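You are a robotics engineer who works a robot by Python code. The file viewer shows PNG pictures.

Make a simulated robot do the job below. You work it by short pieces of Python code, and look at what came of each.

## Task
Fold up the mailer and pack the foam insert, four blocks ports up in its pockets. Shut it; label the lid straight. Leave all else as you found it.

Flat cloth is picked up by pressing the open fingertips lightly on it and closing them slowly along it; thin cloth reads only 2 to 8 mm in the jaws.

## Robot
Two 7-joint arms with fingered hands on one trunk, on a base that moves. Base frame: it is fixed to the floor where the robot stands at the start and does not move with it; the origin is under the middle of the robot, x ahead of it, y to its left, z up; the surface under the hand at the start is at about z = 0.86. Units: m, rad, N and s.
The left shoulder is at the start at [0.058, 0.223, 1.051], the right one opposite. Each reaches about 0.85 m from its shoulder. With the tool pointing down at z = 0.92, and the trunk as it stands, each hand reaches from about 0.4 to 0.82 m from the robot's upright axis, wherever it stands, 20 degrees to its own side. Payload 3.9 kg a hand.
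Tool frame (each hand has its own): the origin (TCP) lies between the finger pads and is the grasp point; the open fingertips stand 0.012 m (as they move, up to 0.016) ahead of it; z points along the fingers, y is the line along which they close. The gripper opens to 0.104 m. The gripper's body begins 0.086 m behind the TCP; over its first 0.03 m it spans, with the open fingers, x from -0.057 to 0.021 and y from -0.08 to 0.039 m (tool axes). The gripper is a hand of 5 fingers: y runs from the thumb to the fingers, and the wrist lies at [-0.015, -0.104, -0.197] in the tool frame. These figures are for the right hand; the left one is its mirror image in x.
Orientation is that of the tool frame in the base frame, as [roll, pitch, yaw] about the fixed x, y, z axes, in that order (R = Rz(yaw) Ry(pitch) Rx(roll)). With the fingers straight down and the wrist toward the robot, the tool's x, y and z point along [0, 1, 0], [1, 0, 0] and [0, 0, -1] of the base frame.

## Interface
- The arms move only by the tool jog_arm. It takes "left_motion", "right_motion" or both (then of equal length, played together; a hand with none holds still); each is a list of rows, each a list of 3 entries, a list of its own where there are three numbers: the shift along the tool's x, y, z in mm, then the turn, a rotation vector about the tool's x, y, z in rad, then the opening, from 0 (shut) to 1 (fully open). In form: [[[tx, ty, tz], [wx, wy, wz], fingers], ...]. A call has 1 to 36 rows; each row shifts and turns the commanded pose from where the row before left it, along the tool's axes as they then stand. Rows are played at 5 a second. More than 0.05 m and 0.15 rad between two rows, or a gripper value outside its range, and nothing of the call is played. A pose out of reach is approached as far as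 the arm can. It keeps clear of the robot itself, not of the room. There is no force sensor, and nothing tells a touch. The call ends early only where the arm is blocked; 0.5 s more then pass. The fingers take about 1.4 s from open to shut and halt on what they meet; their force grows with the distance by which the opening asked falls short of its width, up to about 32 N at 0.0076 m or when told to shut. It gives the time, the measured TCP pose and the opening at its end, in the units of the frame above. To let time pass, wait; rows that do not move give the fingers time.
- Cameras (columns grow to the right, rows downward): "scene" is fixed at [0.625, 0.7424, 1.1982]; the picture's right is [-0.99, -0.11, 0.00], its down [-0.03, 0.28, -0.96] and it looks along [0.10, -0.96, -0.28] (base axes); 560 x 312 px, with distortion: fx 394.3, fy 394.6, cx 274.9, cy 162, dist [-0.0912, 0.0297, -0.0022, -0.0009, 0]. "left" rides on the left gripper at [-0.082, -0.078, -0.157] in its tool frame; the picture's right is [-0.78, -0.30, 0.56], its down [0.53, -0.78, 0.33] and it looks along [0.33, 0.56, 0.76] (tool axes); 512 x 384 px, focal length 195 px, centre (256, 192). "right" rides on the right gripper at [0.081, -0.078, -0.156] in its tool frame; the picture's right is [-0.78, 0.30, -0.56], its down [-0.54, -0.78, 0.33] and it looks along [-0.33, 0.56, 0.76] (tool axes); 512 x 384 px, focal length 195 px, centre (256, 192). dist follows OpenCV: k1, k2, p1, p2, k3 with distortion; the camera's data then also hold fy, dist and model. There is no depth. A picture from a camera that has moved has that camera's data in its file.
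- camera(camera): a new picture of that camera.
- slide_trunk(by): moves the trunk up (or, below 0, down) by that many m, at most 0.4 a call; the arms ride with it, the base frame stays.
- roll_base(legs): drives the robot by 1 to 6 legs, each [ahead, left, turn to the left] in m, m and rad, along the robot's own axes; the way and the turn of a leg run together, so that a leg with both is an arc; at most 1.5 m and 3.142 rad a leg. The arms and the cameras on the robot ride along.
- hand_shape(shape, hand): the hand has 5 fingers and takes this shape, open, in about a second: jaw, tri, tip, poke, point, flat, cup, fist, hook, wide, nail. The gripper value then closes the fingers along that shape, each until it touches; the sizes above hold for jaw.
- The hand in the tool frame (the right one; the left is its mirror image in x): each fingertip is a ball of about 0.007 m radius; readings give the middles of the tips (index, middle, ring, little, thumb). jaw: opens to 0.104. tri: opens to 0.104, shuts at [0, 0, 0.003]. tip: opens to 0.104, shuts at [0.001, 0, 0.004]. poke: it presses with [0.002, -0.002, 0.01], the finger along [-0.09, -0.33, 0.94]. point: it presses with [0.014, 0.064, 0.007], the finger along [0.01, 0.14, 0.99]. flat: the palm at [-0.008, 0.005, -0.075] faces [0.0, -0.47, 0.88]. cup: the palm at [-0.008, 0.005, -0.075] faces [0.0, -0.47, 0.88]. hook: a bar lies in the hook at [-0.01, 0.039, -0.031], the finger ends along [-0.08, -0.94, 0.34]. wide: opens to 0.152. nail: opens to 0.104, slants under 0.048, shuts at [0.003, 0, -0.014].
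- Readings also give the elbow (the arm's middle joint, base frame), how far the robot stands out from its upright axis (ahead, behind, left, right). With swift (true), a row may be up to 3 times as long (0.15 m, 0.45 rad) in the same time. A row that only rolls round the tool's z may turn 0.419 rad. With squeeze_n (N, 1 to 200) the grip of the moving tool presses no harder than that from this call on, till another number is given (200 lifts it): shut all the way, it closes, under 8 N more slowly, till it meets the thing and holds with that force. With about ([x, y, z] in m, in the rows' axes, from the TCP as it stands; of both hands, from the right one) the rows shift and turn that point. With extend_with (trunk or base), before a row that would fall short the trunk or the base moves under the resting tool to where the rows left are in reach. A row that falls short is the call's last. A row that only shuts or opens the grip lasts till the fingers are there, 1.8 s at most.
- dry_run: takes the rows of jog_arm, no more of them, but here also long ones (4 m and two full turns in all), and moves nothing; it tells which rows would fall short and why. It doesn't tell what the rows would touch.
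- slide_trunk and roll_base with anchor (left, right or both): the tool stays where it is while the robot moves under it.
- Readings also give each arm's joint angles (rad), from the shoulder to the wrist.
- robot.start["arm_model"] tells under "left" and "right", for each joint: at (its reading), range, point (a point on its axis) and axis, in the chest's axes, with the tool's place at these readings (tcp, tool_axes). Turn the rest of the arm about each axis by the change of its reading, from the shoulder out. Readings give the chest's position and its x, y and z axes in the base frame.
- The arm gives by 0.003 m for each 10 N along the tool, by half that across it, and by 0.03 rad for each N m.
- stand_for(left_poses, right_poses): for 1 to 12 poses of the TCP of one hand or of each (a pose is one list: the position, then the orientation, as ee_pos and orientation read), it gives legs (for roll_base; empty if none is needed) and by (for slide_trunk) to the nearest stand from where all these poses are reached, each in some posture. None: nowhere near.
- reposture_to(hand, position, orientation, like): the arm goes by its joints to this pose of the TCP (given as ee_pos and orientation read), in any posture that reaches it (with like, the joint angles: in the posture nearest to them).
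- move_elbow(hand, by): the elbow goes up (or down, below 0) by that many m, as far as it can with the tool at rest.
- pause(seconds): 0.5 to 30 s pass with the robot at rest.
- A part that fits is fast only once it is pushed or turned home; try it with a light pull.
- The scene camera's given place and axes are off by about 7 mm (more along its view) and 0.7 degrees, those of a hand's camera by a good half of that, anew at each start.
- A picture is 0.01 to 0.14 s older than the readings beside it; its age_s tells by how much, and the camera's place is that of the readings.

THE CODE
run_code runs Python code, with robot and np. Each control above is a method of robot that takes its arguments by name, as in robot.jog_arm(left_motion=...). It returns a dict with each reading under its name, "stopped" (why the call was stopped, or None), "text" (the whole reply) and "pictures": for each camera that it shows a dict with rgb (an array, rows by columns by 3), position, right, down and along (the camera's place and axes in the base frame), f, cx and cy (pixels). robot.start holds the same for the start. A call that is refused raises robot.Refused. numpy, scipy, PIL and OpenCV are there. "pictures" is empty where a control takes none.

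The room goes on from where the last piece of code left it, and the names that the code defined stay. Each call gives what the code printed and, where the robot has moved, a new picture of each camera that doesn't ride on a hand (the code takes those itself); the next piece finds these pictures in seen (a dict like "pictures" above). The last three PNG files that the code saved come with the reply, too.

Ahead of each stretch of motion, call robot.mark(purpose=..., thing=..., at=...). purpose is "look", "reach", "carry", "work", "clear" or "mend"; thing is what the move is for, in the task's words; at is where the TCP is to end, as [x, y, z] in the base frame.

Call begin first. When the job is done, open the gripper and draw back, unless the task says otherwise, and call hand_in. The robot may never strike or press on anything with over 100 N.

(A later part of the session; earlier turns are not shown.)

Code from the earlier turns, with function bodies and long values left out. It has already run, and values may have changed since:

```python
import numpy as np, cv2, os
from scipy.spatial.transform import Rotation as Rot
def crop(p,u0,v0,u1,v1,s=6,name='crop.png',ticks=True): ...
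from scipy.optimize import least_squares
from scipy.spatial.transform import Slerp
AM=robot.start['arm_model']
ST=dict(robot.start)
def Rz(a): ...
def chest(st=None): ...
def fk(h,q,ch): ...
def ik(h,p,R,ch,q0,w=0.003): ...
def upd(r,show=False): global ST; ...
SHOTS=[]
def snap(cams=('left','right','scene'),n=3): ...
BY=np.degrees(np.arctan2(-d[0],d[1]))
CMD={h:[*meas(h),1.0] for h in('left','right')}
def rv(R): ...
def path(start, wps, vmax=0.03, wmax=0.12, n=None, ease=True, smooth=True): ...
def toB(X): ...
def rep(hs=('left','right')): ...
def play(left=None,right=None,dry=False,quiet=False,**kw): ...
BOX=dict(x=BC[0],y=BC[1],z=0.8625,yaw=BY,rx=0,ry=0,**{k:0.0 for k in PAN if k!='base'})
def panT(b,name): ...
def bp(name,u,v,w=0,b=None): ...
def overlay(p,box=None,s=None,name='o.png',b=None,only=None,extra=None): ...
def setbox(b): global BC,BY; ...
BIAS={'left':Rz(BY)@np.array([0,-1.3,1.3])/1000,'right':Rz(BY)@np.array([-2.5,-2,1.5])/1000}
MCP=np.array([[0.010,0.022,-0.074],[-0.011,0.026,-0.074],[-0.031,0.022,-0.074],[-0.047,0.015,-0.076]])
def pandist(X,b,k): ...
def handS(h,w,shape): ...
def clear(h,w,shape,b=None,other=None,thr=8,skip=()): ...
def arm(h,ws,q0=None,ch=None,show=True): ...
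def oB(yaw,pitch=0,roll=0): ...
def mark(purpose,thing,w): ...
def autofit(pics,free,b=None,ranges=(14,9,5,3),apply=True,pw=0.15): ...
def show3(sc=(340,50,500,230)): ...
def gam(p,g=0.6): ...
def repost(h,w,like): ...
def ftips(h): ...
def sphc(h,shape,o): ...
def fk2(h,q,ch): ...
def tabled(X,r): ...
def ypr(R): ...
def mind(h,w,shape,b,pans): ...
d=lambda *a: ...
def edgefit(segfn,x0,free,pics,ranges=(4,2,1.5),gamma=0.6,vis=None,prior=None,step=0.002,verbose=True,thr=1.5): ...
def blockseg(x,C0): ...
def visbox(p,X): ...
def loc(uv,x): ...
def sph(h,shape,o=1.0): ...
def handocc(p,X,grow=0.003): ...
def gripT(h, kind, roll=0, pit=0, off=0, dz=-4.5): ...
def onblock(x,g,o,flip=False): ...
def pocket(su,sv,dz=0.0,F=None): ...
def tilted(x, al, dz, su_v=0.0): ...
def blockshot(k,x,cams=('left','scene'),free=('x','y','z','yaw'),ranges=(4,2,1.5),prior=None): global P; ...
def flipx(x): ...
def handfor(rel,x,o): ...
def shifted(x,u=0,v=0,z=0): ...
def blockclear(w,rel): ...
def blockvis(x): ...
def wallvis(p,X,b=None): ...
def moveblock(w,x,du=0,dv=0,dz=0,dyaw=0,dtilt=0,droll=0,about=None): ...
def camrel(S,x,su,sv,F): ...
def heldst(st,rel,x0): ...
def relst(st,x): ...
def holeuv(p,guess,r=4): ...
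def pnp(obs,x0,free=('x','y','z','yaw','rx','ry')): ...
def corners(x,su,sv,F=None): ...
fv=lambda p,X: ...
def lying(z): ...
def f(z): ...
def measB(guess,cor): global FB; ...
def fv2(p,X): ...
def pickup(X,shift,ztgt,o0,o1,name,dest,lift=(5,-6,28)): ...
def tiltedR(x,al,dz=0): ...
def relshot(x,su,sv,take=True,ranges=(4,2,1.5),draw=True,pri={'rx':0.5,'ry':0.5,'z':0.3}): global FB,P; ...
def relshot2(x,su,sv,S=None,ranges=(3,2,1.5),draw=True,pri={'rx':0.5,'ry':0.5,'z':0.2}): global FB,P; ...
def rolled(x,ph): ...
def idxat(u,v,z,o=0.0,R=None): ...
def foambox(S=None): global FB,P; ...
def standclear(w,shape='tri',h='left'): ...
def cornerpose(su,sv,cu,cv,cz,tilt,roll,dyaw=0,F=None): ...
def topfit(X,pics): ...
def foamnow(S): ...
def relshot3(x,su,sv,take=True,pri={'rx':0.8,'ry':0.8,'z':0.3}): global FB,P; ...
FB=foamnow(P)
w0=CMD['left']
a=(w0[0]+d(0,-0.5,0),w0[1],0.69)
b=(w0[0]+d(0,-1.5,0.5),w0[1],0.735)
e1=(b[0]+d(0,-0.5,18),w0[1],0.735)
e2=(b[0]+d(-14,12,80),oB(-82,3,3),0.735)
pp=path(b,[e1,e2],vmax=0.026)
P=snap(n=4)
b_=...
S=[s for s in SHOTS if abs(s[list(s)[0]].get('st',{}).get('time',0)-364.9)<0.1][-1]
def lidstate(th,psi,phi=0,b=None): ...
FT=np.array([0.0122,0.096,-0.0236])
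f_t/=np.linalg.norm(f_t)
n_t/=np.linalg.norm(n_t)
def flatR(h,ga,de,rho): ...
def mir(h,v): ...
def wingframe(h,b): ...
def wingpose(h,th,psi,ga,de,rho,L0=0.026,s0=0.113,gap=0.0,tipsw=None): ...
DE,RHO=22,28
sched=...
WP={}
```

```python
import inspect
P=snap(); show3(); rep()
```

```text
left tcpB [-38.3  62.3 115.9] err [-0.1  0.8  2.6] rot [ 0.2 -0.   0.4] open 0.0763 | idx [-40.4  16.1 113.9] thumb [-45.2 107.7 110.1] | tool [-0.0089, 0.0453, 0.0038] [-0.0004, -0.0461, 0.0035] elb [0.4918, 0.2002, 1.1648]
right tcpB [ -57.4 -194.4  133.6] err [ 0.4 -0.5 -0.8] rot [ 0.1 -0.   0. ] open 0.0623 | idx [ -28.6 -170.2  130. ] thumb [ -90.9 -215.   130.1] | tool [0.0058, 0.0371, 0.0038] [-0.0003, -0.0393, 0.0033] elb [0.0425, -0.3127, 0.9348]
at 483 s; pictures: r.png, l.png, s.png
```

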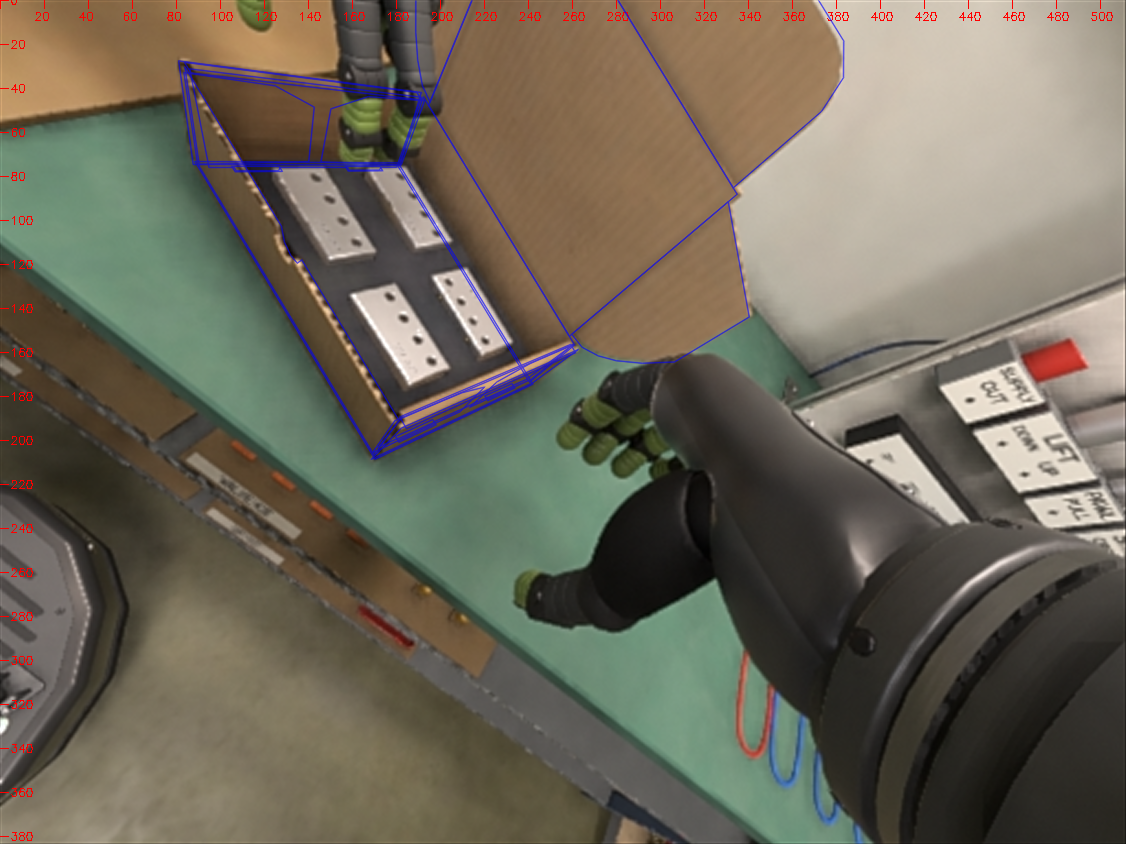

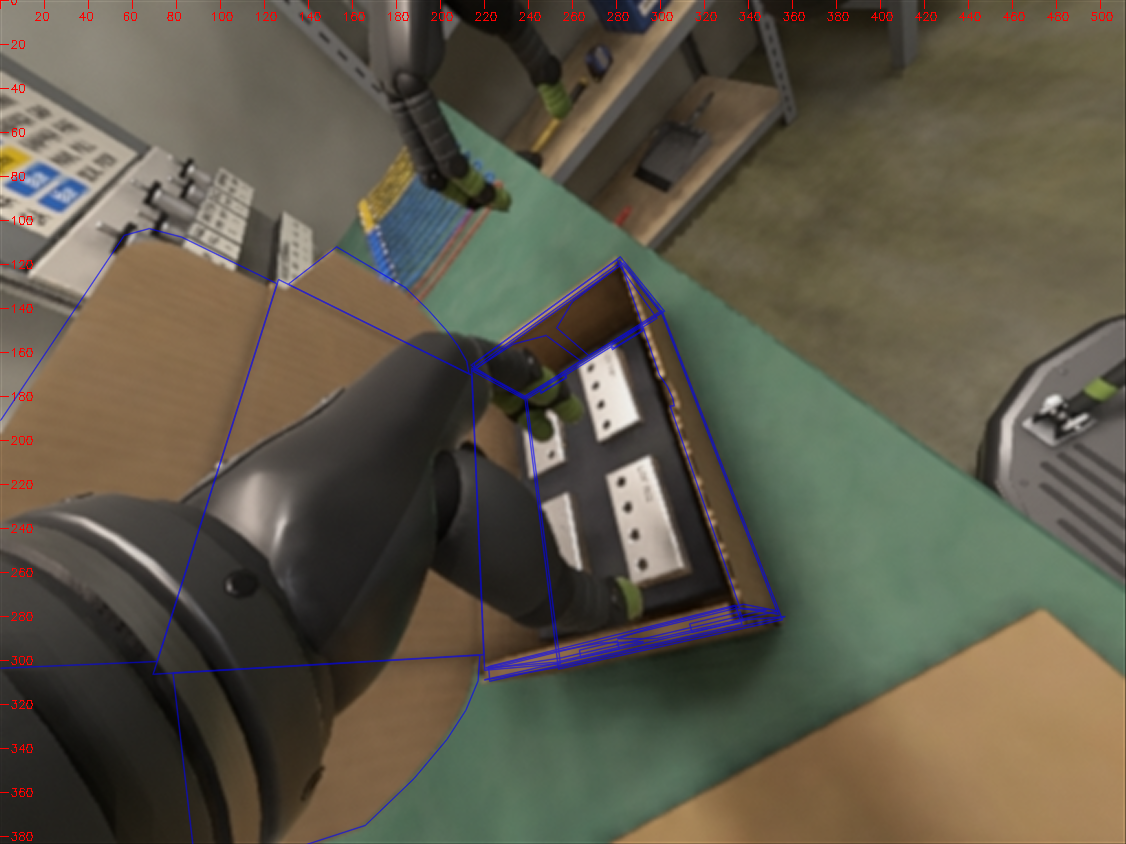

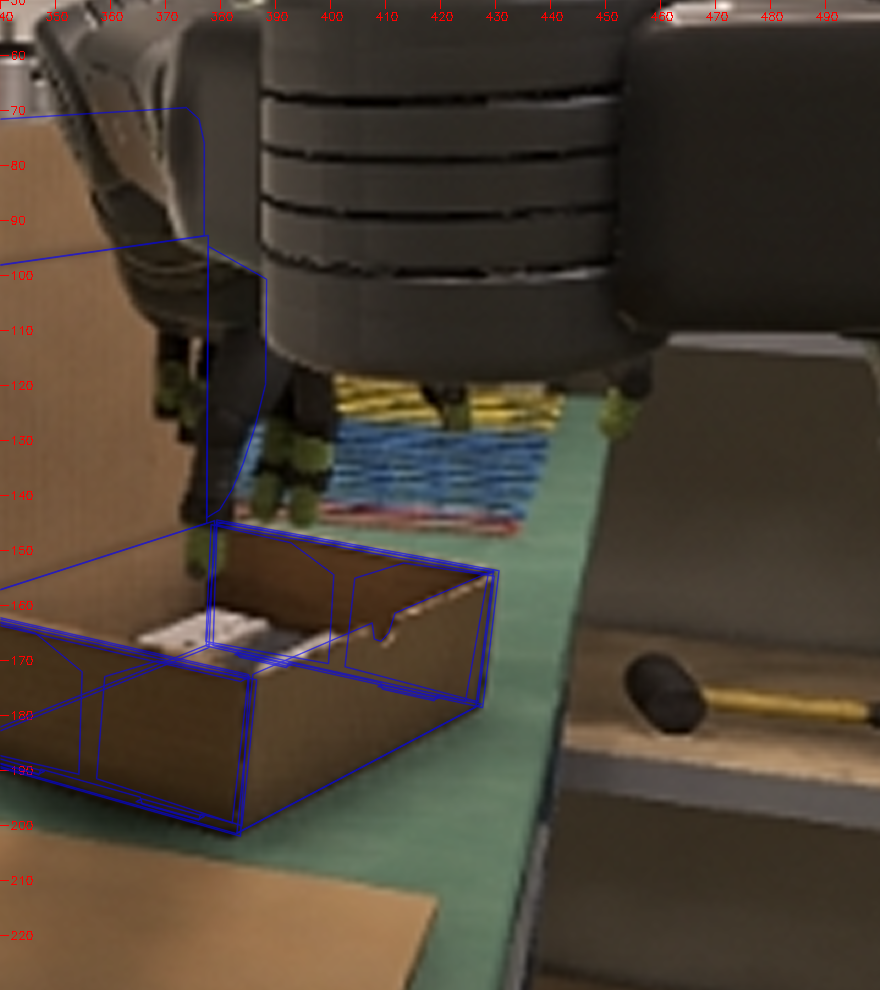

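```python
print(np.array(AM['right']['range']).round(2).tolist()); print(ST['right_joint angles'],ST['left_joint angles'])
ch=chest()
def allik(h,w,n=60,seed=0):
    rg=np.array(AM[h]['range']); rs=np.random.RandomState(seed); out=[]
    for i in range(n):
        q0=rg[:,0]+(rg[:,1]-rg[:,0])*rs.rand(7)
        q,ep,er=ik(h,w[0],w[1],ch,q0,w=0.0005)
        if ep<0.001 and er<0.01:
            J=fk(h,q,ch)[2]; out.append((q,toB(J[3])*1000))
    return out
for k in (0,8,17):
    w=WP['right'][k]; print('wp',k,(toB(w[0])*1000).round(),ypr(w[1]).round())
    o=allik('right',w)
    o.sort(key=lambda x:(np.sign(x[0][5]),x[1][2]))
    for q,e in o: print('   ',q.round(2),e.round())
```

```text
48.  475.]
    [2.2  0.15 2.4  1.73 1.77 1.42 1.9 ] [-190. -161.  483.]
    [2.23 0.18 2.44 1.73 1.73 1.37 1.89] [-194. -173.  490.]
    [2.31 0.29 2.55 1.73 1.62 1.22 1.87] [-207. -209.  505.]
    [2.31 0.29 2.55 1.73 1.62 1.22 1.87] [-207. -209.  505.]
    [2.31 0.29 2.55 1.73 1.62 1.22 1.87] [-207. -209.  505.]
    [2.31 0.29 2.55 1.73 1.62 1.22 1.87] [-207. -209.  505.]
    [2.31 0.29 2.55 1.73 1.62 1.22 1.87] [-207. -209.  505.]
    [-0.64  2.51 -0.32  1.73  1.26  0.82  1.93] [-252. -316.  507.]
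wp 8 [-53. -98. 152.] [-17.  -8.  54.]
    [ 0.4   0.07  0.53  2.25  0.72 -1.83  0.71] [-336. -168.   17.]
    [ 0.54 -0.14  0.68  2.25  0.53 -1.99  0.47] [-312.  -94.   38.]
    [ 0.54 -0.14  0.68  2.25  0.53 -1.99  0.47] [-312.  -94.   38.]
    [ 0.54 -0.14  0.68  2.25  0.53 -1.99  0.47] [-312.  -94.   38.]
    [ 0.54 -0.14  0.68  2.25  0.53 -1.99  0.47] [-312.  -94.   38.]
    [ 0.18  0.55  0.29  2.25  0.96 -1.41  1.08] [-374. -323.   45.]
    [ 0.15  0.65  0.26  2.25  0.99 -1.32  1.14] [-378. -351.   62.]
    [ 0.1   0.79  0.2   2.25  1.02 -1.19  1.22] [-383. -385.   89.]
    [ 0.04  1.02  0.11  2.25  1.05 -0.97  1.37] [-386. -434.  147.]
    [ 0.55  1.53 -0.69  2.25  0.93 -0.49  1.82] [-370. -477.  301.]
    [ 0.67  1.54 -0.82  2.25  0.92 -0.49  1.83] [-370. -477.  303.]
    [ 0.74  1.54 -0.88  2.25  0.92 -0.49  1.84] [-370. -477.  304.]
    [ 1.    1.54 -1.15  2.25  0.91 -0.48  1.85] [-369. -477.  307.]
    [ 1.01  1.54 -1.16  2.25  0.91 -0.48  1.85] [-369. -477.  307.]
    [ 1.5   1.55 -1.66  2.25  0.9  -0.47  1.87] [-368. -477.  311.]
    [ 2.01  1.54 -2.18  2.25  0.89 -0.45  1.89] [-367. -477.  315.]
    [-1.13  1.6   0.96  2.25  0.89 -0.45  1.89] [-367. -477.  315.]
    [-0.59  1.63  0.4   2.25  0.85 -0.42  1.96] [-365. -476.  328.]
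    [-0.53  1.64  0.34  2.25  0.83 -0.41  1.97] [-364. -475.  331.]
    [-0.33  1.96 -0.05  2.25  0.01 -0.25  2.98] [-339. -446.  425.]
    [-0.33  1.96 -0.05  2.25  0.01 -0.25  2.98] [-339. -446.  425.]
    [ 2.01 -0.38  2.18  2.25 -0.82 -1.7  -1.14] [-215.    6.  428.]
    [ 2.01 -0.38  2.18  2.25 -0.82 -1.7  -1.14] [-215.    6.  428.]
    [-0.34  2.04 -0.08  2.25 -0.27 -0.26 -2.98] [-332. -434.  445.]
    [-0.38  2.2  -0.15  2.25 -0.7  -0.35 -2.46] [-317. -402.  483.]
    [-0.48  2.55 -0.28  2.25 -1.02 -0.64 -1.94] [-283. -314.  539.]
    [ 0.35  0.16  0.48  2.25 -2.36  1.75 -2.35] [-345. -199.   15.]
    [ 0.38  0.11  0.51  2.25 -2.4   1.8  -2.4 ] [-340. -180.   16.]
    [ 0.17  0.58  0.29  2.25 -2.17  1.38 -2.05] [-375. -330.   49.]
    [ 0.12  0.71  0.23  2.25 -2.13  1.26 -1.96] [-381. -368.   74.]
    [ 0.08  0.86  0.17  2.25 -2.1   1.11 -1.87] [-385. -403.  107.]
    [ 0.21  1.5  -0.33  2.25 -2.19  0.53 -1.37] [-372. -477.  289.]
    [ 0.28  1.51 -0.41  2.25 -2.19  0.52 -1.35] [-372. -477.  293.]
    [ 0.29  1.51 -0.42  2.25 -2.2   0.51 -1.35] [-372. -477.  294.]
    [ 0.62  1.53 -0.76  2.25 -2.22  0.49 -1.31] [-370. -477.  302.]
    [ 0.95  1.54 -1.1   2.25 -2.23  0.48 -1.29] [-369. -477.  306.]
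    [ 0.97  1.54 -1.12  2.25 -2.23  0.48 -1.29] [-369. -477.  306.]
    [ 1.02  1.54 -1.18  2.25 -2.23  0.48 -1.29] [-369. -477.  307.]
    [ 1.28  1.55 -1.44  2.25 -2.23  0.47 -1.28] [-369. -477.  309.]
    [ 2.    1.54 -2.16  2.25 -2.25  0.45 -1.25] [-368. -477.  315.]
    [-1.13  1.6   0.96  2.25 -2.25  0.45 -1.25] [-367. -477.  315.]
    [ 2.01 -0.38  2.18  2.25  2.33  1.7   2.  ] [-215.    5.  428.]
    [ 2.01 -0.38  2.18  2.25  2.33  1.7   2.  ] [-215.    5.  428.]
    [ 2.01 -0.38  2.18  2.25  2.33  1.7   2.  ] [-215.    5.  428.]
    [-0.35  2.05 -0.09  2.25  2.84  0.27  0.2 ] [-332. -432.  447.]
    [-0.35  2.06 -0.09  2.25  2.8   0.27  0.24] [-331. -430.  450.]
    [-0.36  2.1  -0.11  2.25  2.69  0.29  0.38] [-327. -423.  459.]
    [ 2.22 -0.21  2.39  2.25  2.21  1.48  1.82] [-219.  -50.  490.]
    [ 2.36 -0.03  2.54  2.25  2.14  1.28  1.68] [-229. -108.  528.]
    [ 2.37 -0.02  2.55  2.25  2.14  1.27  1.67] [-229. -112.  530.]
    [ 2.37 -0.02  2.55  2.25  2.14  1.27  1.67] [-229. -112.  530.]
    [ 2.37 -0.02  2.55  2.25  2.14  1.27  1.67] [-229. -112.  530.]
    [ 2.37 -0.02  2.55  2.25  2.14  1.27  1.67] [-229. -112.  530.]
    [ 2.37 -0.02  2.55  2.25  2.14  1.27  1.67] [-229. -112.  530.]
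    [-0.46  2.49 -0.26  2.25  2.15  0.59  1.15] [-288. -330.  533.]
wp 17 [-119.  -87.   87.] [-15.  -8.  54.]
    [ 0.13 -0.12  0.62  2.38  0.75 -1.76  0.5 ] [-432. -128.   -8.]
    [ 0.13 -0.12  0.62  2.38  0.75 -1.76  0.5 ] [-431. -128.   -7.]
    [ 0.2  -0.21  0.69  2.38  0.7  -1.84  0.41] [-417.  -95.    0.]
    [ 0.38 -0.38  0.86  2.38  0.55 -1.99  0.19] [-384.  -35.   28.]
    [ 0.38 -0.38  0.86  2.38  0.55 -1.99  0.19] [-384.  -35.   28.]
    [ 0.38 -0.38  0.86  2.38  0.55 -1.99  0.19] [-384.  -35.   28.]
    [-0.21  0.56  0.31  2.38  0.94 -1.14  1.03] [-476. -350.   45.]
    [-0.22  0.6   0.29  2.38  0.94 -1.11  1.06] [-475. -360.   52.]
    [-0.23  0.62  0.29  2.38  0.94 -1.09  1.07] [-475. -366.   56.]
    [-0.31  0.86  0.22  2.38  0.92 -0.87  1.26] [-465. -422.  111.]
    [-0.32  0.88  0.21  2.38  0.91 -0.86  1.28] [-464. -425.  115.]
    [ 2.08  1.61 -2.55  2.38  0.26 -0.4   2.32] [-388. -483.  300.]
    [-1.13  1.54  0.67  2.38  0.25 -0.4   2.33] [-388. -483.  302.]
    [ 1.32  1.59 -1.8   2.38  0.2  -0.4   2.39] [-385. -482.  307.]
    [ 0.8   1.59 -1.28  2.38  0.18 -0.4   2.42] [-383. -482.  310.]
    [ 0.69  1.59 -1.17  2.38  0.17 -0.4   2.42] [-382. -481.  311.]
    [ 0.45  1.6  -0.93  2.38  0.16 -0.39  2.44] [-381. -481.  313.]
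    [ 0.25  1.6  -0.74  2.38  0.14 -0.39  2.46] [-380. -481.  315.]
    [ 1.8  -0.38  2.27  2.38 -0.65 -1.89 -1.35] [-199.   11.  364.]
    [ 1.8  -0.38  2.27  2.38 -0.65 -1.89 -1.35] [-199.   11.  364.]
    [-0.44  1.78 -0.15  2.38 -0.28 -0.41  2.98] [-351. -467.  365.]
    [-0.51  1.92 -0.15  2.38 -0.52 -0.47 -2.98] [-329. -449.  398.]
    [-0.51  1.92 -0.15  2.38 -0.52 -0.47 -2.98] [-329. -449.  398.]
    [-0.54  1.98 -0.16  2.38 -0.61 -0.5  -2.86] [-318. -439.  412.]
    [-0.58  2.1  -0.18  2.38 -0.75 -0.59 -2.66] [-298. -416.  437.]
    [-0.65  2.31 -0.23  2.38 -0.87 -0.75 -2.41] [-266. -369.  471.]
    [ 0.08 -0.03  0.57  2.38 -2.34  1.68 -2.56] [-443. -158.  -11.]
    [ 0.11 -0.08  0.6   2.38 -2.37  1.73 -2.61] [-437. -141.   -9.]
    [-0.16  0.44  0.35  2.38 -2.21  1.24 -2.2 ] [-475. -317.   25.]
    [-0.21  0.58  0.3   2.38 -2.2   1.12 -2.1 ] [-476. -355.   48.]
    [-0.42  1.17  0.15  2.38 -2.37  0.61 -1.55] [-438. -469.  194.]
    [ 2.09  1.61 -2.55  2.38 -2.84  0.4  -0.86] [-390. -483.  300.]
    [ 2.09  1.61 -2.55  2.38 -2.84  0.4  -0.86] [-390. -483.  300.]
    [ 2.09  1.61 -2.55  2.38 -2.84  0.4  -0.86] [-390. -483.  300.]
    [ 2.09  1.61 -2.55  2.38 -2.84  0.4  -0.86] [-390. -483.  300.]
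    [ 2.09  1.61 -2.55  2.38 -2.84  0.4  -0.86] [-390. -483.  300.]
    [ 2.09  1.61 -2.55  2.38 -2.84  0.4  -0.86] [-390. -483.  300.]
    [ 2.09  1.61 -2.55  2.38 -2.84  0.4  -0.86] [-390. -483.  300.]
    [ 1.8  -0.38  2.27  2.38  2.49  1.89  1.79] [-199.   11.  364.]
    [-0.44  1.79 -0.15  2.38  2.84  0.41 -0.13] [-349. -466.  367.]
    [-0.44  1.79 -0.15  2.38  2.84  0.41 -0.13] [-349. -466.  367.]
    [-0.44  1.79 -0.15  2.38  2.84  0.41 -0.13] [-349. -466.  367.]
    [-0.44  1.79 -0.15  2.38  2.84  0.41 -0.13] [-349. -466.  368.]
    [-0.47  1.83 -0.14  2.38  2.77  0.42 -0.04] [-343. -461.  377.]
    [ 2.08 -0.07  2.55  2.38  2.3   1.59  1.46] [-185.  -83.  452.]
    [ 2.08 -0.07  2.55  2.38  2.3   1.59  1.46] [-185.  -83.  452.]
    [ 2.08 -0.07  2.55  2.38  2.3   1.59  1.46] [-185.  -83.  452.]
    [ 2.08 -0.07  2.55  2.38  2.3   1.59  1.46] [-185.  -83.  452.]
    [ 2.08 -0.07  2.55  2.38  2.3   1.59  1.46] [-185.  -83.  452.]
    [ 2.08 -0.07  2.55  2.38  2.3   1.59  1.46] [-185.  -83.  452.]
    [ 2.08 -0.07  2.55  2.38  2.3   1.59  1.46] [-185.  -83.  452.]
    [ 2.08 -0.07  2.55  2.38  2.3   1.59  1.46] [-185.  -83.  452.]
    [-0.65  2.32 -0.23  2.38  2.26  0.76  0.74] [-265. -367.  472.]
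    [-0.69  2.42 -0.26  2.38  2.23  0.84  0.84] [-250. -340.  484.]
at 483 s; pictures: none, as the robot has not moved
```

```python
q0=np.array(ST['right_joint angles']); ch=chest()
def swivel_family(h,w,seed,j2s):
    out=[]; rg=np.array(AM[h]['range']); lo,hi=rg[:,0]+0.03,rg[:,1]-0.03; q=np.array(seed,float)
    for ez in j2s:
        def f(x):
            a,b,J=fk2(h,x,ch)
            return np.r_[a-w[0],0.2*rv(b@w[1].T),0.3*(toB(J[3])[2]-ez/1000),0.002*(x-q),0.002*(x[0]-0.3),0.002*x[2]]
        s=least_squares(f,np.clip(q,lo+1e-3,hi-1e-3),bounds=(lo,hi)); q=s.x
        if np.linalg.norm(f(q)[:6])<0.002: out.append((ez,q.copy()))
    return out
def jeval(h,qa,qb,shape,o,other=None,n=15):
    Ps=[];cl=1e9
    C,r,lab=sphc(h,shape,o)
    for s in np.linspace(0,1,n):
        p,R,J=fk2(h,qa+(qb-qa)*s,ch); X=p+C@R.T; Ps.append(p)
        for k in ('lid','tuck','wingR','wingL','sideR','sideL','front'):
            cl=min(cl,(pandist(X,BOX,k)-r*1000).min())
        cl=min(cl,tabled(X,r).min())
        if other is not None:
            Y,r2,_=other; cl=min(cl,((np.linalg.norm(X[:,None]-Y,axis=-1)-r[:,None]-r2)*1000).min())
    Ps=np.array(Ps); L=np.linalg.norm(np.diff(Ps,axis=0),axis=1).sum()
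    a,b=Ps[0],Ps[-1]; t=np.clip((Ps-a)@(b-a)/((b-a)@(b-a)),0,1); dev=np.linalg.norm(Ps-(a+t[:,None]*(b-a)),axis=1).max()
    return L,dev,cl,min(a[2],b[2])-Ps[:,2].min()
w0=WP['right'][0]; print((toB(w0[0])*1000).round(),ypr(w0[1]).round())
oth=handS('left',CMD['left'],'tri')
res=[]
for du,dv,dz in [(-60,-60,30),(-120,-60,30),(-120,-120,60),(-60,-120,60),(-180,-100,60),(0,-120,60),(-120,-60,120)]:
    w=(w0[0]+d(du,dv,dz),w0[1],1.0)
    for ez,q in swivel_family('right',w,[0.35,0.92,0.1,1.73,1.54,-1.19,0.63],[100,160,220,280,340,400,450]):
        L,dev,cl,sink=jeval('right',q0,q,'jaw',0.6,oth)
        print((du,dv,dz),ez,q.round(2),'L',round(L*1000),'dev',round(dev*1000),'cl',round(cl),'sink',round(sink*1000))
```

```text
[  11. -157.  155.] [-1. -8. 54.]
(-60, -60, 30) 100 [ 0.22  0.79  0.53  1.84  1.52 -1.55  0.61] L 949 dev 295 cl 68 sink 0
(-60, -60, 30) 160 [-0.01  1.05  0.48  1.84  1.74 -1.23  0.59] L 856 dev 263 cl 72 sink 0
(-60, -60, 30) 220 [-0.27  1.25  0.53  1.84  1.94 -1.    0.52] L 789 dev 237 cl 72 sink 0
(-60, -60, 30) 280 [-0.78  1.4   0.86  1.84  2.16 -0.82  0.39] L 735 dev 214 cl 70 sink 0
(-120, -60, 30) 100 [-0.06  0.81  0.73  2.04  1.64 -1.49  0.66] L 919 dev 293 cl 72 sink 0
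(-120, -60, 30) 160 [-0.35  1.01  0.78  2.04  1.8  -1.21  0.62] L 831 dev 260 cl 72 sink 0
(-120, -60, 30) 220 [-0.7   1.15  0.93  2.04  1.96 -0.99  0.54] L 765 dev 233 cl 72 sink 0
(-120, -60, 30) 280 [-1.12  1.24  1.2   2.04  2.14 -0.82  0.42] L 723 dev 220 cl 67 sink 0
(-120, -120, 60) 100 [ 0.13  0.8   0.84  1.88  1.64 -1.77  0.6 ] L 1002 dev 296 cl 67 sink 0
(-120, -120, 60) 160 [-0.28  1.01  0.9   1.88  1.87 -1.42  0.54] L 888 dev 255 cl 72 sink 0
(-120, -120, 60) 220 [-0.69  1.14  1.07  1.88  2.06 -1.19  0.44] L 811 dev 226 cl 72 sink 0
(-120, -120, 60) 280 [-1.12  1.21  1.33  1.88  2.24 -1.03  0.32] L 764 dev 211 cl 70 sink 0
(-60, -120, 60) 100 [ 0.49  0.68  0.71  1.69  1.37 -1.93  0.51] L 1067 dev 306 cl 60 sink 0
(-60, -120, 60) 160 [ 0.09  1.04  0.6   1.69  1.77 -1.46  0.51] L 916 dev 257 cl 69 sink 0
(-60, -120, 60) 220 [-0.26  1.24  0.67  1.69  2.   -1.21  0.42] L 834 dev 223 cl 72 sink 0
(-60, -120, 60) 280 [-0.85  1.37  1.05  1.69  2.24 -1.02  0.3 ] L 771 dev 202 cl 72 sink 0
(-180, -100, 60) 100 [-0.17  0.79  1.03  2.1   1.79 -1.67  0.67] L 962 dev 296 cl 72 sink 0
(-180, -100, 60) 160 [-0.56  0.93  1.14  2.1   1.94 -1.37  0.58] L 866 dev 261 cl 72 sink 0
(-180, -100, 60) 220 [-0.92  1.    1.29  2.1   2.1  -1.16  0.47] L 799 dev 236 cl 72 sink 0
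(-180, -100, 60) 280 [-1.12  1.04  1.39  2.09  2.19 -1.06  0.41] L 774 dev 226 cl 72 sink 0
(0, -120, 60) 160 [ 0.47  0.97  0.35  1.46  1.61 -1.54  0.44] L 965 dev 268 cl 63 sink 0
(0, -120, 60) 220 [ 0.32  1.23  0.15  1.46  1.94 -1.25  0.38] L 885 dev 247 cl 68 sink 0
(0, -120, 60) 280 [ 0.29  1.45 -0.08  1.46  2.23 -1.05  0.26] L 847 dev 247 cl 72 sink 0
(0, -120, 60) 340 [-0.19  1.65  0.17  1.46  2.57 -0.9   0.06] L 791 dev 209 cl 72 sink 0
(-120, -60, 120) 100 [ 0.51  0.7   0.71  2.02  1.51 -1.98  0.88] L 1054 dev 306 cl 65 sink 0
(-120, -60, 120) 160 [ 0.08  1.03  0.73  2.01  1.77 -1.51  0.84] L 912 dev 260 cl 72 sink 0
(-120, -60, 120) 220 [-0.37  1.21  0.95  2.01  1.94 -1.24  0.76] L 821 dev 232 cl 72 sink 0
(-120, -60, 120) 280 [-1.01  1.3   1.41  2.01  2.12 -1.04  0.65] L 754 dev 218 cl 72 sink 0
at 483 s; pictures: none, as the robot has not moved
```

```python
from scipy.optimize import minimize
rg=np.array(AM['right']['range']); print(rg.round(2).tolist())
wpre=(w0[0]+d(-5,-35,0),w0[1],1.0)
qend=np.array([0.35,0.92,0.1,1.73,1.54,-1.19,0.63])
def cost(q,show=False):
    Ps=[];Rs=[]
    for s in np.linspace(0,1,9):
        p,R,J=fk2('right',q0+(q-q0)*s,ch); Ps.append(p);Rs.append(R)
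    Ps=np.array(Ps); L=np.linalg.norm(np.diff(Ps,axis=0),axis=1).sum()
    A=sum(np.linalg.norm(rv(a.T@b)) for a,b in zip(Rs,Rs[1:]))
    L2=np.linalg.norm(Ps[-1]-wpre[0]); A2=np.linalg.norm(rv(Rs[-1].T@wpre[1]))
    Bb=toB(Ps)*1000
    pen=np.maximum(0,120-Bb[:,2]).max()*0.01+np.maximum(0,Bb[:,1]+185).max()*0.01+np.maximum(0,Bb[:,0]+20).max()*0.01
    c=L+L2+0.12*(A+A2)+pen+0.03*np.linalg.norm((q-qend)[:4])+0.02*np.linalg.norm(q[:4]-q0[:4])
    if show: print('L',round(L*1000),'L2',round(L2*1000),'A',round(np.degrees(A)),round(np.degrees(A2)),'pen',pen,'\n',Bb.round().tolist(),ypr(Rs[-1]).round(),'elb',(toB(J[3])*1000).round())
    return c
for j6max in(-0.3,-0.5):
  for j5min in (0.0,0.8):
    bd=[(a+0.15,b-0.15) for a,b in rg]; bd[5]=(-1.8,j6max); bd[4]=(j5min,2.4)
    s=minimize(cost,np.array([0.1,1.2,0,2.1,1.2,j6max-0.05,1.2]),bounds=bd,method='SLSQP',options=dict(maxiter=150)); print(j6max,j5min,s.x.round(2),round(s.fun,3)); cost(s.x,True); print(np.round(jeval('right',q0,s.x,'jaw',0.6,oth),3))
```

```text
[[-1.15, 2.97], [-0.4, 2.57], [-2.57, 2.57], [0.03, 2.51], [-2.86, 2.86], [-2.01, 2.01], [-3.0, 3.0]]
-0.3 0.0 [-1.    1.26  1.27  2.27  0.   -0.3   1.89] 1.024
L 324 L2 229 A 109 70 pen 0.0 
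 [[-59.0, -196.0, 134.0], [-62.0, -194.0, 138.0], [-71.0, -189.0, 166.0], [-84.0, -185.0, 212.0], [-93.0, -185.0, 270.0], [-93.0, -191.0, 328.0], [-79.0, -203.0, 374.0], [-52.0, -218.0, 394.0], [-20.0, -231.0, 379.0]] [25. 69. 21.] elb [-463. -490.  269.]
[3.2700e-01 7.1000e-02 7.2211e+01 0.0000e+00]
-0.3 0.8 [-1.    1.33  1.5   2.18  0.8  -0.3   1.1 ] 1.297
L 458 L2 291 A 139 73 pen 2.7245361593486452e-08 
 [[-59.0, -196.0, 134.0], [-68.0, -191.0, 147.0], [-86.0, -185.0, 192.0], [-105.0, -185.0, 262.0], [-119.0, -195.0, 345.0], [-118.0, -215.0, 422.0], [-95.0, -237.0, 473.0], [-56.0, -248.0, 481.0], [-20.0, -237.0, 442.0]] [26. 68. 14.] elb [-445. -491.  284.]
[ 0.462  0.097 72.211  0.   ]
-0.5 0.0 [-1.    1.24  1.32  2.31  0.   -0.5   2.01] 1.118
L 364 L2 257 A 119 72 pen 0.0004621038226429164 
 [[-59.0, -196.0, 134.0], [-58.0, -192.0, 144.0], [-66.0, -187.0, 179.0], [-78.0, -185.0, 233.0], [-88.0, -189.0, 297.0], [-89.0, -202.0, 359.0], [-77.0, -222.0, 406.0], [-51.0, -245.0, 423.0], [-20.0, -264.0, 401.0]] [18. 72. 30.] elb [-469. -490.  267.]
[ 0.367  0.078 72.211  0.   ]
-0.5 0.8 [-1.    1.37  1.67  2.33  0.8  -0.5   1.28] 1.393
L 500 L2 334 A 143 72 pen 1.8362714223485456e-06 
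 [[-59.0, -196.0, 134.0], [-65.0, -193.0, 159.0], [-84.0, -187.0, 217.0], [-112.0, -185.0, 299.0], [-137.0, -190.0, 390.0], [-147.0, -202.0, 470.0], [-133.0, -213.0, 522.0], [-99.0, -213.0, 527.0], [-67.0, -191.0, 481.0]] [29. 69. 17.] elb [-436. -491.  293.]
[ 0.504  0.081 72.211  0.   ]
at 483 s; pictures: none, as the robot has not moved
```

```python
def cost2(q,show=False):
    c=cost(q,show); L,dev,cl,sink=jeval0(q); return c+10*max(0,dev-0.165)
def jeval0(q,n=13):
    Ps=np.array([fk2('right',q0+(q-q0)*s,ch)[0] for s in np.linspace(0,1,n)])
    a,b=Ps[0],Ps[-1]; t=np.clip((Ps-a)@(b-a)/((b-a)@(b-a)),0,1); dev=np.linalg.norm(Ps-(a+t[:,None]*(b-a)),axis=1).max()
    return 0,dev,0,0
CAND=[]
for j6max,j5min,x0 in((-0.45,0.5,[0.1,1.2,0,2.1,1.2,-0.5,1.2]),(-0.45,1.2,[0.1,1.4,0,1.8,1.8,-0.7,0.6]),(-0.7,1.5,[0.1,1.5,0,1.6,2.1,-0.8,0.3])):
    bd=[(a+0.15,b-0.15) for a,b in rg]; bd[5]=(-1.8,j6max); bd[4]=(j5min,2.3); bd[0]=(-0.5,0.8); bd[2]=(-0.6,0.8)
    s=minimize(cost2,np.array(x0,float),bounds=bd,method='SLSQP',options=dict(maxiter=150)); print(j6max,j5min,s.x.round(2),round(s.fun,3)); cost(s.x,True); print(np.round(jeval('right',q0,s.x,'jaw',0.6,oth),3)); CAND.append(s.x)
print('flat here L',clear('left',(CMD['left'][0],CMD['left'][1],1.0),'flat',thr=40))
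print('FT',FT,f_t,n_t)
for i,(s_,w) in enumerate(zip(sched,WP['right'])):
    b=lidstate(s_[0],s_[1]); X,r,lab=handS('right',w,'flat'); O,es,ew,en=wingframe('right',b); tip=w[0]+w[1]@FT
    print(i,s_,'tip',(toB(tip)*1000).round(),'swn',(np.array([(tip-O)@es,(tip-O)@ew,(tip-O)@en])*1000).round(),clear('right',w,'flat',b,thr=6))
print(BIAS)
```

```text
-0.45 0.5 [ 0.02  2.03  0.8   1.73  0.67 -0.45  1.58] 1.762
L 633 L2 583 A 135 88 pen 0.004067842637409847 
 [[-59.0, -196.0, 134.0], [-42.0, -196.0, 182.0], [-41.0, -190.0, 257.0], [-52.0, -185.0, 353.0], [-66.0, -186.0, 463.0], [-74.0, -195.0, 571.0], [-69.0, -205.0, 662.0], [-48.0, -207.0, 721.0], [-20.0, -192.0, 737.0]] [24. 84. 13.] elb [-389. -441.  474.]
[6.3600e-01 4.6000e-02 7.0515e+01 0.0000e+00]
-0.45 1.2 [ 0.01  1.88  0.8   1.72  2.09 -0.7   0.84] 2.204
L 743 L2 450 A 203 37 pen 0.4419621293503698 
 [[-59.0, -196.0, 134.0], [-59.0, -163.0, 192.0], [-87.0, -141.0, 290.0], [-117.0, -151.0, 416.0], [-124.0, -194.0, 541.0], [-97.0, -245.0, 630.0], [-49.0, -265.0, 663.0], [-20.0, -232.0, 644.0], [-50.0, -154.0, 600.0]] [37. 49. 48.] elb [-384. -461.  429.]
[ 0.751  0.126 72.211  0.   ]
-0.7 1.5 [ 0.06  2.3   0.8   1.48  1.5  -0.84  1.03] 1.921
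L 752 L2 574 A 174 69 pen 3.80640558006462e-06 
 [[-59.0, -196.0, 134.0], [-41.0, -191.0, 195.0], [-44.0, -185.0, 295.0], [-58.0, -193.0, 426.0], [-68.0, -219.0, 565.0], [-64.0, -254.0, 683.0], [-44.0, -274.0, 756.0], [-20.0, -254.0, 769.0], [-20.0, -186.0, 728.0]] [ 9. 57. 19.] elb [-409. -393.  545.]
[ 0.759  0.096 71.708  0.   ]
flat here L []
FT [ 0.0122  0.096  -0.0236] [0.02456453 0.82626139 0.562751  ] [ 0.         -0.56292087  0.8265108 ]
0 (-3.5, 0, 36) tip [ 110. -160.  171.] swn [104.  53.  25.] ['wingR:idx -0']
1 (2, 3, 36) tip [  96. -159.  171.] swn [103.  51.  24.] ['wingR:idx -0']
2 (2.5, 10, 34) tip [  88. -159.  171.] swn [102.  49.  23.] ['wingR:idx -0']
3 (2.5, 20, 30) tip [  78. -158.  171.] swn [102.  47.  22.] ['wingR:idx -0']
4 (3, 30, 26) tip [  68. -156.  170.] swn [102.  45.  20.] ['wingR:idx -0']
5 (3, 40, 23) tip [  60. -151.  170.] swn [102.  42.  18.] ['wingR:idx -0']
6 (3, 50, 21) tip [  52. -145.  169.] swn [102.  40.  16.] ['wingR:idx -0']
7 (3, 60, 20) tip [  46. -137.  169.] swn [102.  38.  13.] ['wingR:idx -0']
8 (3.5, 70, 20) tip [  41. -127.  168.] swn [102.  36.   9.] ['wingR:idx -1']
9 (4, 78, 20) tip [  38. -122.  167.] swn [102.  35.   8.] ['wingR:idxT -0']
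10 (5, 86, 21) tip [  35. -118.  167.] swn [102.  35.   8.] ['wingR:idxT 0']
11 (7, 93, 22) tip [  30. -113.  165.] swn [102.  35.   8.] ['wingR:idxT -0']
12 (14, 96, 22) tip [  18. -111.  158.] swn [102.  35.   8.] ['wingR:idxT 0']
13 (22, 96, 22) tip [   6. -111.  149.] swn [102.  35.   8.] ['wingR:idxT -0']
14 (30, 96, 22) tip [  -4. -111.  138.] swn [102.  35.   8.] ['wingR:idxT -0']
15 (38, 95, 22) tip [ -13. -112.  126.] swn [102.  35.   8.] ['wingR:idxT -0']
16 (45, 94, 22) tip [ -19. -113.  115.] swn [102.  35.   8.] ['wingR:idxT -0']
17 (52, 93, 22) tip [ -24. -113.  103.] swn [102.  35.   8.] ['wingR:idxT 0', 'stripR:midT 5']
{'left': array([0., 0., 0.]), 'right': array([0., 0., 0.])}
at 483 s; pictures: none, as the robot has not moved
```

```python
def cost3(q,show=False):
    Ps=[];Rs=[]
    for s in np.linspace(0,1,9):
        p,R,J=fk2('right',q0+(q-q0)*s,ch); Ps.append(p);Rs.append(R)
    Ps=np.array(Ps); L=np.linalg.norm(np.diff(Ps,axis=0),axis=1).sum()
    A=sum(np.linalg.norm(rv(a.T@b)) for a,b in zip(Rs,Rs[1:]))
    L2=np.linalg.norm(Ps[-1]-wpre[0]); A2=np.linalg.norm(rv(Rs[-1].T@wpre[1]))
    Bb=toB(Ps)*1000
    pen=np.maximum(0,125-Bb[:,2]).max()*0.01+np.maximum(0,Bb[:,1]+170).max()*0.01+np.maximum(0,Bb[:,0]+45).max()*0.01
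    c=L+L2+0.12*(A+A2)+pen+0.02*np.linalg.norm((q-qend)[:4])
    if show: print('L',round(L*1000),'L2',round(L2*1000),'A',round(np.degrees(A)),round(np.degrees(A2)),'pen',round(pen,3),'\n',Bb.round().tolist(),ypr(Rs[-1]).round(),'elb',(toB(J[3])*1000).round())
    return c
CAND=[]
for j1min,j6max,j5min in((-0.6,-0.35,0.0),(-0.85,-0.35,0.0),(-0.85,-0.45,0.3),(-0.6,-0.45,0.3)):
    bd=[(a+0.15,b-0.15) for a,b in rg]; bd[5]=(-1.8,j6max); bd[4]=(j5min,2.3); bd[0]=(j1min,0.8); bd[1]=(0.3,1.35)
    s=minimize(cost3,np.array([j1min+0.1,1.2,0.9,2.2,j5min+0.1,j6max-0.05,1.8]),bounds=bd,method='SLSQP',options=dict(maxiter=150)); print(j1min,j6max,j5min,s.x.round(2),round(s.fun,3)); cost3(s.x,True); print(np.round(jeval('right',q0,s.x,'jaw',0.6,oth),3)); CAND.append(s.x)
    p,R,J=fk2('right',s.x,ch); pp=path((p,R,1.0),[wpre],0.03,0.12)+WP['right']
    o=arm('right',pp,s.x,ch,show=False); print('  maxerr',round(max(x[1] for x in o)*1000,1),'max step',round(max(np.abs(a[0]-b[0]).max() for a,b in zip(o,o[1:])),2),[x[0].round(1).tolist() for x in o[::8]])
```

```text
-0.6 -0.35 0.0 [-0.6   1.22  1.15  2.27  0.   -0.35  1.87] 1.228
L 415 L2 340 A 123 84 pen 0.008 
 [[-59.0, -196.0, 134.0], [-53.0, -186.0, 155.0], [-59.0, -175.0, 198.0], [-72.0, -169.0, 259.0], [-87.0, -172.0, 328.0], [-96.0, -187.0, 396.0], [-93.0, -210.0, 452.0], [-75.0, -236.0, 484.0], [-45.0, -258.0, 484.0]] [28. 86. 21.] elb [-447. -483.  234.]
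[4.1700e-01 7.2000e-02 7.2211e+01 0.0000e+00]
  maxerr 0.1 max step 0.36 [[-0.6, 1.2, 1.2, 2.3, 0.0, -0.3, 1.9], [-1.1, 1.3, 1.3, 2.1, 1.6, -0.3, 0.7], [-1.1, 1.7, 1.0, 1.7, 2.4, -0.5, 0.2], [-1.1, 1.6, 0.9, 2.2, 0.9, -0.5, 1.9], [-1.1, 1.5, 0.7, 2.4, 0.4, -0.4, 2.2]]
-0.85 -0.35 0.0 [-0.85  1.2   1.22  2.34  0.   -0.35  1.92] 1.061
L 358 L2 267 A 117 74 pen 0.0 
 [[-59.0, -196.0, 134.0], [-59.0, -187.0, 146.0], [-69.0, -177.0, 181.0], [-84.0, -170.0, 233.0], [-98.0, -170.0, 295.0], [-105.0, -179.0, 356.0], [-97.0, -196.0, 404.0], [-75.0, -216.0, 426.0], [-45.0, -233.0, 414.0]] [27. 76. 24.] elb [-472. -486.  245.]
[3.6000e-01 7.2000e-02 7.2211e+01 0.0000e+00]
  maxerr 0.1 max step 0.36 [[-0.9, 1.2, 1.2, 2.3, 0.0, -0.3, 1.9], [-1.1, 1.4, 1.2, 2.0, 1.9, -0.4, 0.5], [-1.1, 1.6, 0.9, 1.8, 2.2, -0.5, 0.4], [-1.1, 1.6, 0.9, 2.3, 0.9, -0.5, 1.9]]
-0.85 -0.45 0.3 [-0.85  1.3   1.34  2.35  0.3  -0.45  1.69] 1.17
L 416 L2 294 A 128 73 pen 0.001 
 [[-59.0, -196.0, 134.0], [-60.0, -188.0, 154.0], [-73.0, -178.0, 199.0], [-92.0, -170.0, 264.0], [-110.0, -170.0, 338.0], [-118.0, -179.0, 407.0], [-107.0, -194.0, 457.0], [-79.0, -207.0, 472.0], [-45.0, -210.0, 444.0]] [27. 74. 22.] elb [-446. -489.  268.]
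[ 0.419  0.077 72.211  0.   ]
  maxerr 0.1 max step 0.36 [[-0.9, 1.3, 1.3, 2.3, 0.3, -0.4, 1.7], [-1.1, 1.4, 1.3, 2.0, 1.8, -0.4, 0.6], [-1.1, 1.6, 0.9, 1.8, 2.2, -0.5, 0.4], [-1.1, 1.6, 0.9, 2.3, 0.9, -0.5, 1.9]]
-0.6 -0.45 0.3 [-0.6   1.26  1.19  2.29  0.33 -0.45  1.77] 1.386
L 458 L2 336 A 137 75 pen 0.117 
 [[-59.0, -196.0, 134.0], [-56.0, -181.0, 161.0], [-67.0, -166.0, 213.0], [-87.0, -158.0, 282.0], [-107.0, -164.0, 360.0], [-116.0, -183.0, 432.0], [-107.0, -210.0, 484.0], [-80.0, -234.0, 504.0], [-45.0, -245.0, 483.0]] [30. 82. 31.] elb [-440. -484.  244.]
[ 0.461  0.089 72.211  0.   ]
  maxerr 0.1 max step 0.36 [[-0.6, 1.3, 1.2, 2.3, 0.4, -0.4, 1.8], [-1.1, 1.4, 1.3, 2.0, 1.9, -0.4, 0.6], [-1.1, 1.6, 0.9, 1.8, 2.2, -0.5, 0.4], [-1.1, 1.6, 0.9, 2.3, 0.9, -0.5, 1.9]]
at 483 s; pictures: none, as the robot has not moved
```

```python
q1=CAND[2]; p,R,J=fk2('right',q1,ch)
mark('reach','lid wing of the mailer',(p,R,1))
repost('right',(p,R,0.6),q1)
print(chest()[0],ch[0])
```

```text
right tcpB [ -45.4 -211.3  444.7] err [0. 0. 0.] rot [0. 0. 0.] open 0.0621 | idx [ -29.3 -212.1  478.8] thumb [ -59.  -201.7  408.9] | tool [0.0058, 0.0371, 0.0038] [-0.0003, -0.0393, 0.0033] elb [-0.1935, -0.3681, 1.1303]
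[-0.841, 1.293, 1.34, 2.347, 0.323, -0.452, 1.674] []
[0.0475 0.1157 1.1784] [0.0483 0.1152 1.1798]
at 487 s; pictures: scene
```

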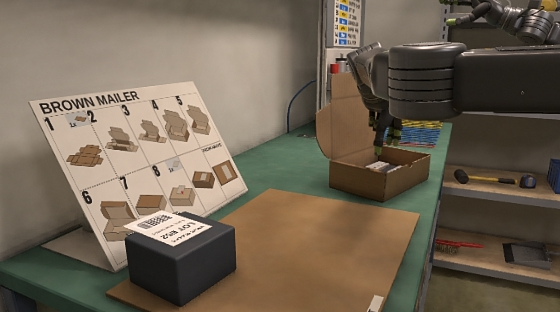

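```python
ch=chest()
SG={'left':1,'right':-1}
def wgap(h,g): return wingpose(h,*sched[0],DE,RHO,gap=g/1000)[0]
print(DE,RHO,[np.abs(wgap(h,0)[0]-WP[h][0][0]).max() for h in SG])
AP={}
for h in SG:
    w=wgap(h,11); s=SG[h]
    if h=='left':
        Rm=Slerp([0,1],Rot.from_matrix([CMD[h][1],w[1]]))(0.7).as_matrix()
        AP[h]=[(w[0]+d(-95,s*5,15),Rm,1.0),(w[0]+d(-30,s*22,3),w[1],1.0),w]
    else:
        Rm=Slerp([0,1],Rot.from_matrix([CMD[h][1],w[1]]))(0.75).as_matrix()
        AP[h]=[(w[0]+d(-50,s*45,85),Rm,1.0),(w[0]+d(-12,s*22,12),w[1],1.0),w]
st={h:(CMD[h][0],CMD[h][1],1.0) for h in SG}
n=max(len(path(st[h],AP[h],0.03,0.12)) for h in SG)
PP={h:path(st[h],AP[h],0.03,0.12,n) for h in SG}
for i in range(n):
    print(i,[(toB(PP[h][i][0]+PP[h][i][1]@mir(h,FT))*1000).round().tolist() for h in SG],clear('left',PP['left'][i],'flat',other=('right',PP['right'][i],'flat'),thr=22),clear('right',PP['right'][i],'flat',thr=22))
for h in SG: arm(h,PP[h]+WP[h])
r=play(left=PP['left']+WP['left'],right=PP['right']+WP['right'],dry=True)
```

```text
22 28 [np.float64(0.0), np.float64(0.0)]
0 [[-39.0, -31.0, 144.0], [-28.0, -234.0, 537.0]] [] []
1 [[-41.0, -22.0, 151.0], [-24.0, -234.0, 527.0]] [] []
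2 [[-43.0, -8.0, 162.0], [-17.0, -234.0, 511.0]] [] []
3 [[-43.0, 10.0, 174.0], [-9.0, -234.0, 489.0]] [] []
4 [[-41.0, 28.0, 185.0], [-0.0, -234.0, 466.0]] [] []
5 [[-38.0, 46.0, 193.0], [9.0, -234.0, 443.0]] [] []
6 [[-32.0, 63.0, 200.0], [17.0, -233.0, 419.0]] [] []
7 [[-26.0, 79.0, 205.0], [25.0, -232.0, 394.0]] [] []
8 [[-18.0, 95.0, 207.0], [33.0, -231.0, 369.0]] [] []
9 [[-9.0, 110.0, 208.0], [41.0, -229.0, 344.0]] [] []
10 [[0.0, 124.0, 207.0], [48.0, -227.0, 318.0]] [] []
11 [[11.0, 137.0, 205.0], [54.0, -224.0, 292.0]] [] []
12 [[26.0, 152.0, 199.0], [62.0, -220.0, 265.0]] [] []
13 [[46.0, 167.0, 192.0], [74.0, -213.0, 236.0]] ['wingL:midT 19'] []
14 [[67.0, 181.0, 183.0], [88.0, -204.0, 209.0]] ['wingL:idxT 15'] []
15 [[85.0, 190.0, 174.0], [102.0, -192.0, 186.0]] ['wingL:idxT 16'] []
16 [[100.0, 182.0, 172.0], [110.0, -181.0, 176.0]] ['wingL:idxT 14'] ['wingR:idx 18']
17 [[112.0, 172.0, 171.0], [114.0, -172.0, 172.0]] ['wingL:idx 11'] ['wingR:idx 12']
18 [[116.0, 169.0, 171.0], [116.0, -169.0, 171.0]] ['wingL:idx 11'] ['wingR:idx 11']
left [ 1.54  0.2  -1.49  1.26  1.89 -1.02 -0.72] err 0.0 0.0 elbB [-272.  387.  295.] wrB [-51. 180. 306.]
left [ 1.53  0.55 -1.45  1.56  2.   -0.9  -0.23] err 0.0 0.0 elbB [-332.  485.  297.] wrB [-101.  291.  319.]
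left [ 1.51  0.71 -1.5   1.6   2.06 -0.7   0.27] err 0.0 0.0 elbB [-371.  522.  292.] wrB [-118.  355.  293.]
left [ 1.49  0.54 -1.53  1.31  2.11 -0.62  0.48] err 0.0 0.0 elbB [-331.  482.  283.] wrB [-62. 343. 266.]
left [ 1.57  0.64 -1.69  1.78  1.14 -0.45  1.67] err 0.0 0.0 elbB [-352.  506.  305.] wrB [-153.  281.  265.]
left [ 1.48  0.6  -1.59  1.91  0.85 -0.6   1.93] err 0.0 0.0 elbB [-345.  496.  280.] wrB [-184.  240.  260.]
left [ 1.26  0.67 -1.57  2.06  0.54 -0.64  2.06] err 0.0 0.0 elbB [-375.  509.  224.] wrB [-239.  240.  198.]
left [ 1.26  0.67 -1.57  2.06  0.54 -0.64  2.06] err 0.0 0.0 elbB [-375.  509.  224.] wrB [-239.  240.  198.]
right [-0.85  1.3   1.34  2.34  0.34 -0.45  1.67] err 0.0 0.0 elbB [-447. -489.  266.] wrB [-242. -308.  396.]
right [-1.13  1.26  1.47  2.24  1.23 -0.38  1.05] err 0.0 0.0 elbB [-469. -492.  281.] wrB [-222. -341.  371.]
right [-1.13  1.4   1.24  1.96  2.03 -0.57  0.46] err 0.0 0.0 elbB [-428. -490.  293.] wrB [-150. -373.  319.]
right [-1.13  1.73  0.96  1.68  2.46 -0.54  0.2 ] err 0.0 0.0 elbB [-333. -462.  330.] wrB [ -62. -343.  266.]
right [-1.05  1.57  0.91  2.12  1.34 -0.4   1.39] err 0.1 0.0 elbB [-377. -480.  310.] wrB [-153. -281.  265.]
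right [-1.07  1.61  0.89  2.27  0.87 -0.45  1.9 ] err 0.0 0.0 elbB [-366. -476.  315.] wrB [-184. -240.  260.]
right [-1.13  1.54  0.68  2.38  0.27 -0.4   2.31] err 0.0 0.0 elbB [-389. -483.  300.] wrB [-239. -240.  198.]
right [-1.13  1.54  0.68  2.38  0.27 -0.4   2.31] err 0.0 0.0 elbB [-389. -483.  300.] wrB [-239. -240.  198.]
37 rows: ['every row is in reach']
at 487 s; pictures: scene
```

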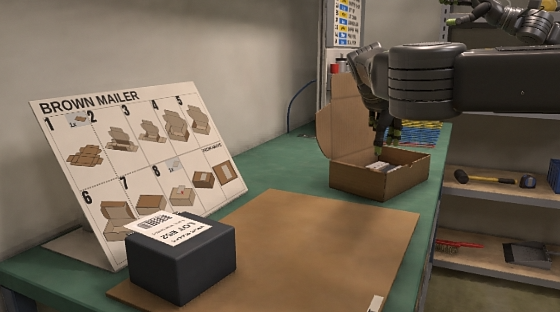

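```python
w=wgap('left',11); AP['left'][0]=(w[0]+d(-100,15,15),AP['left'][0][1],1.0); AP['left'][1]=(w[0]+d(-28,30,3),w[1],1.0)
mark('reach','lid wings of the mailer',w)
for h in SG: upd(robot.hand_shape(shape='flat',hand=h)); CMD[h][2]=1.0
n=max(len(path(CMD[h],AP[h],0.03,0.12)) for h in SG)+1
PP={h:path(CMD[h],AP[h],0.03,0.12,n) for h in SG}
print([c for i in range(n) for h in SG for c in clear(h,PP[h][i],'flat',thr=20)])
play(**PP)
print(ST['left_joint angles'],ST['right_joint angles'])
P=snap(); show3()
```

```text
['wingL:idx 16', 'wingR:idx 18', 'wingL:idx 12', 'wingR:idx 12', 'wingL:idx 11', 'wingR:idx 11']
left tcpB [ 17.2 164.9 154.6] err [-0.4 -0.9 -0.2] rot [0.1 0.3 0.3] open 0.0 | idx [112.6 167.2 168. ] thumb [ 78.3 173.5 210.4] | tool [-0.0112, 0.0933, -0.0214] [-0.0412, 0.0551, -0.0468] elb [0.5081, 0.3127, 1.1477]
right tcpB [  18.  -167.7  154.4] err [ 0.4 -1.9 -0.4] rot [-0.4  0.1 -0. ] open 0.0001 | idx [ 116.1 -170.7  170.6] thumb [  80.9 -177.3  209.7] | tool [0.012, 0.0958, -0.024] [0.0393, 0.0572, -0.0479] elb [-0.0892, -0.4178, 1.2066]
[1.497, 0.543, -1.543, 1.333, 2.1, -0.614, 0.504] [-0.899, 1.754, 0.686, 1.686, 2.571, -0.513, 0.113]
at 494 s; pictures: scene, r.png, l.png, s.png
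```

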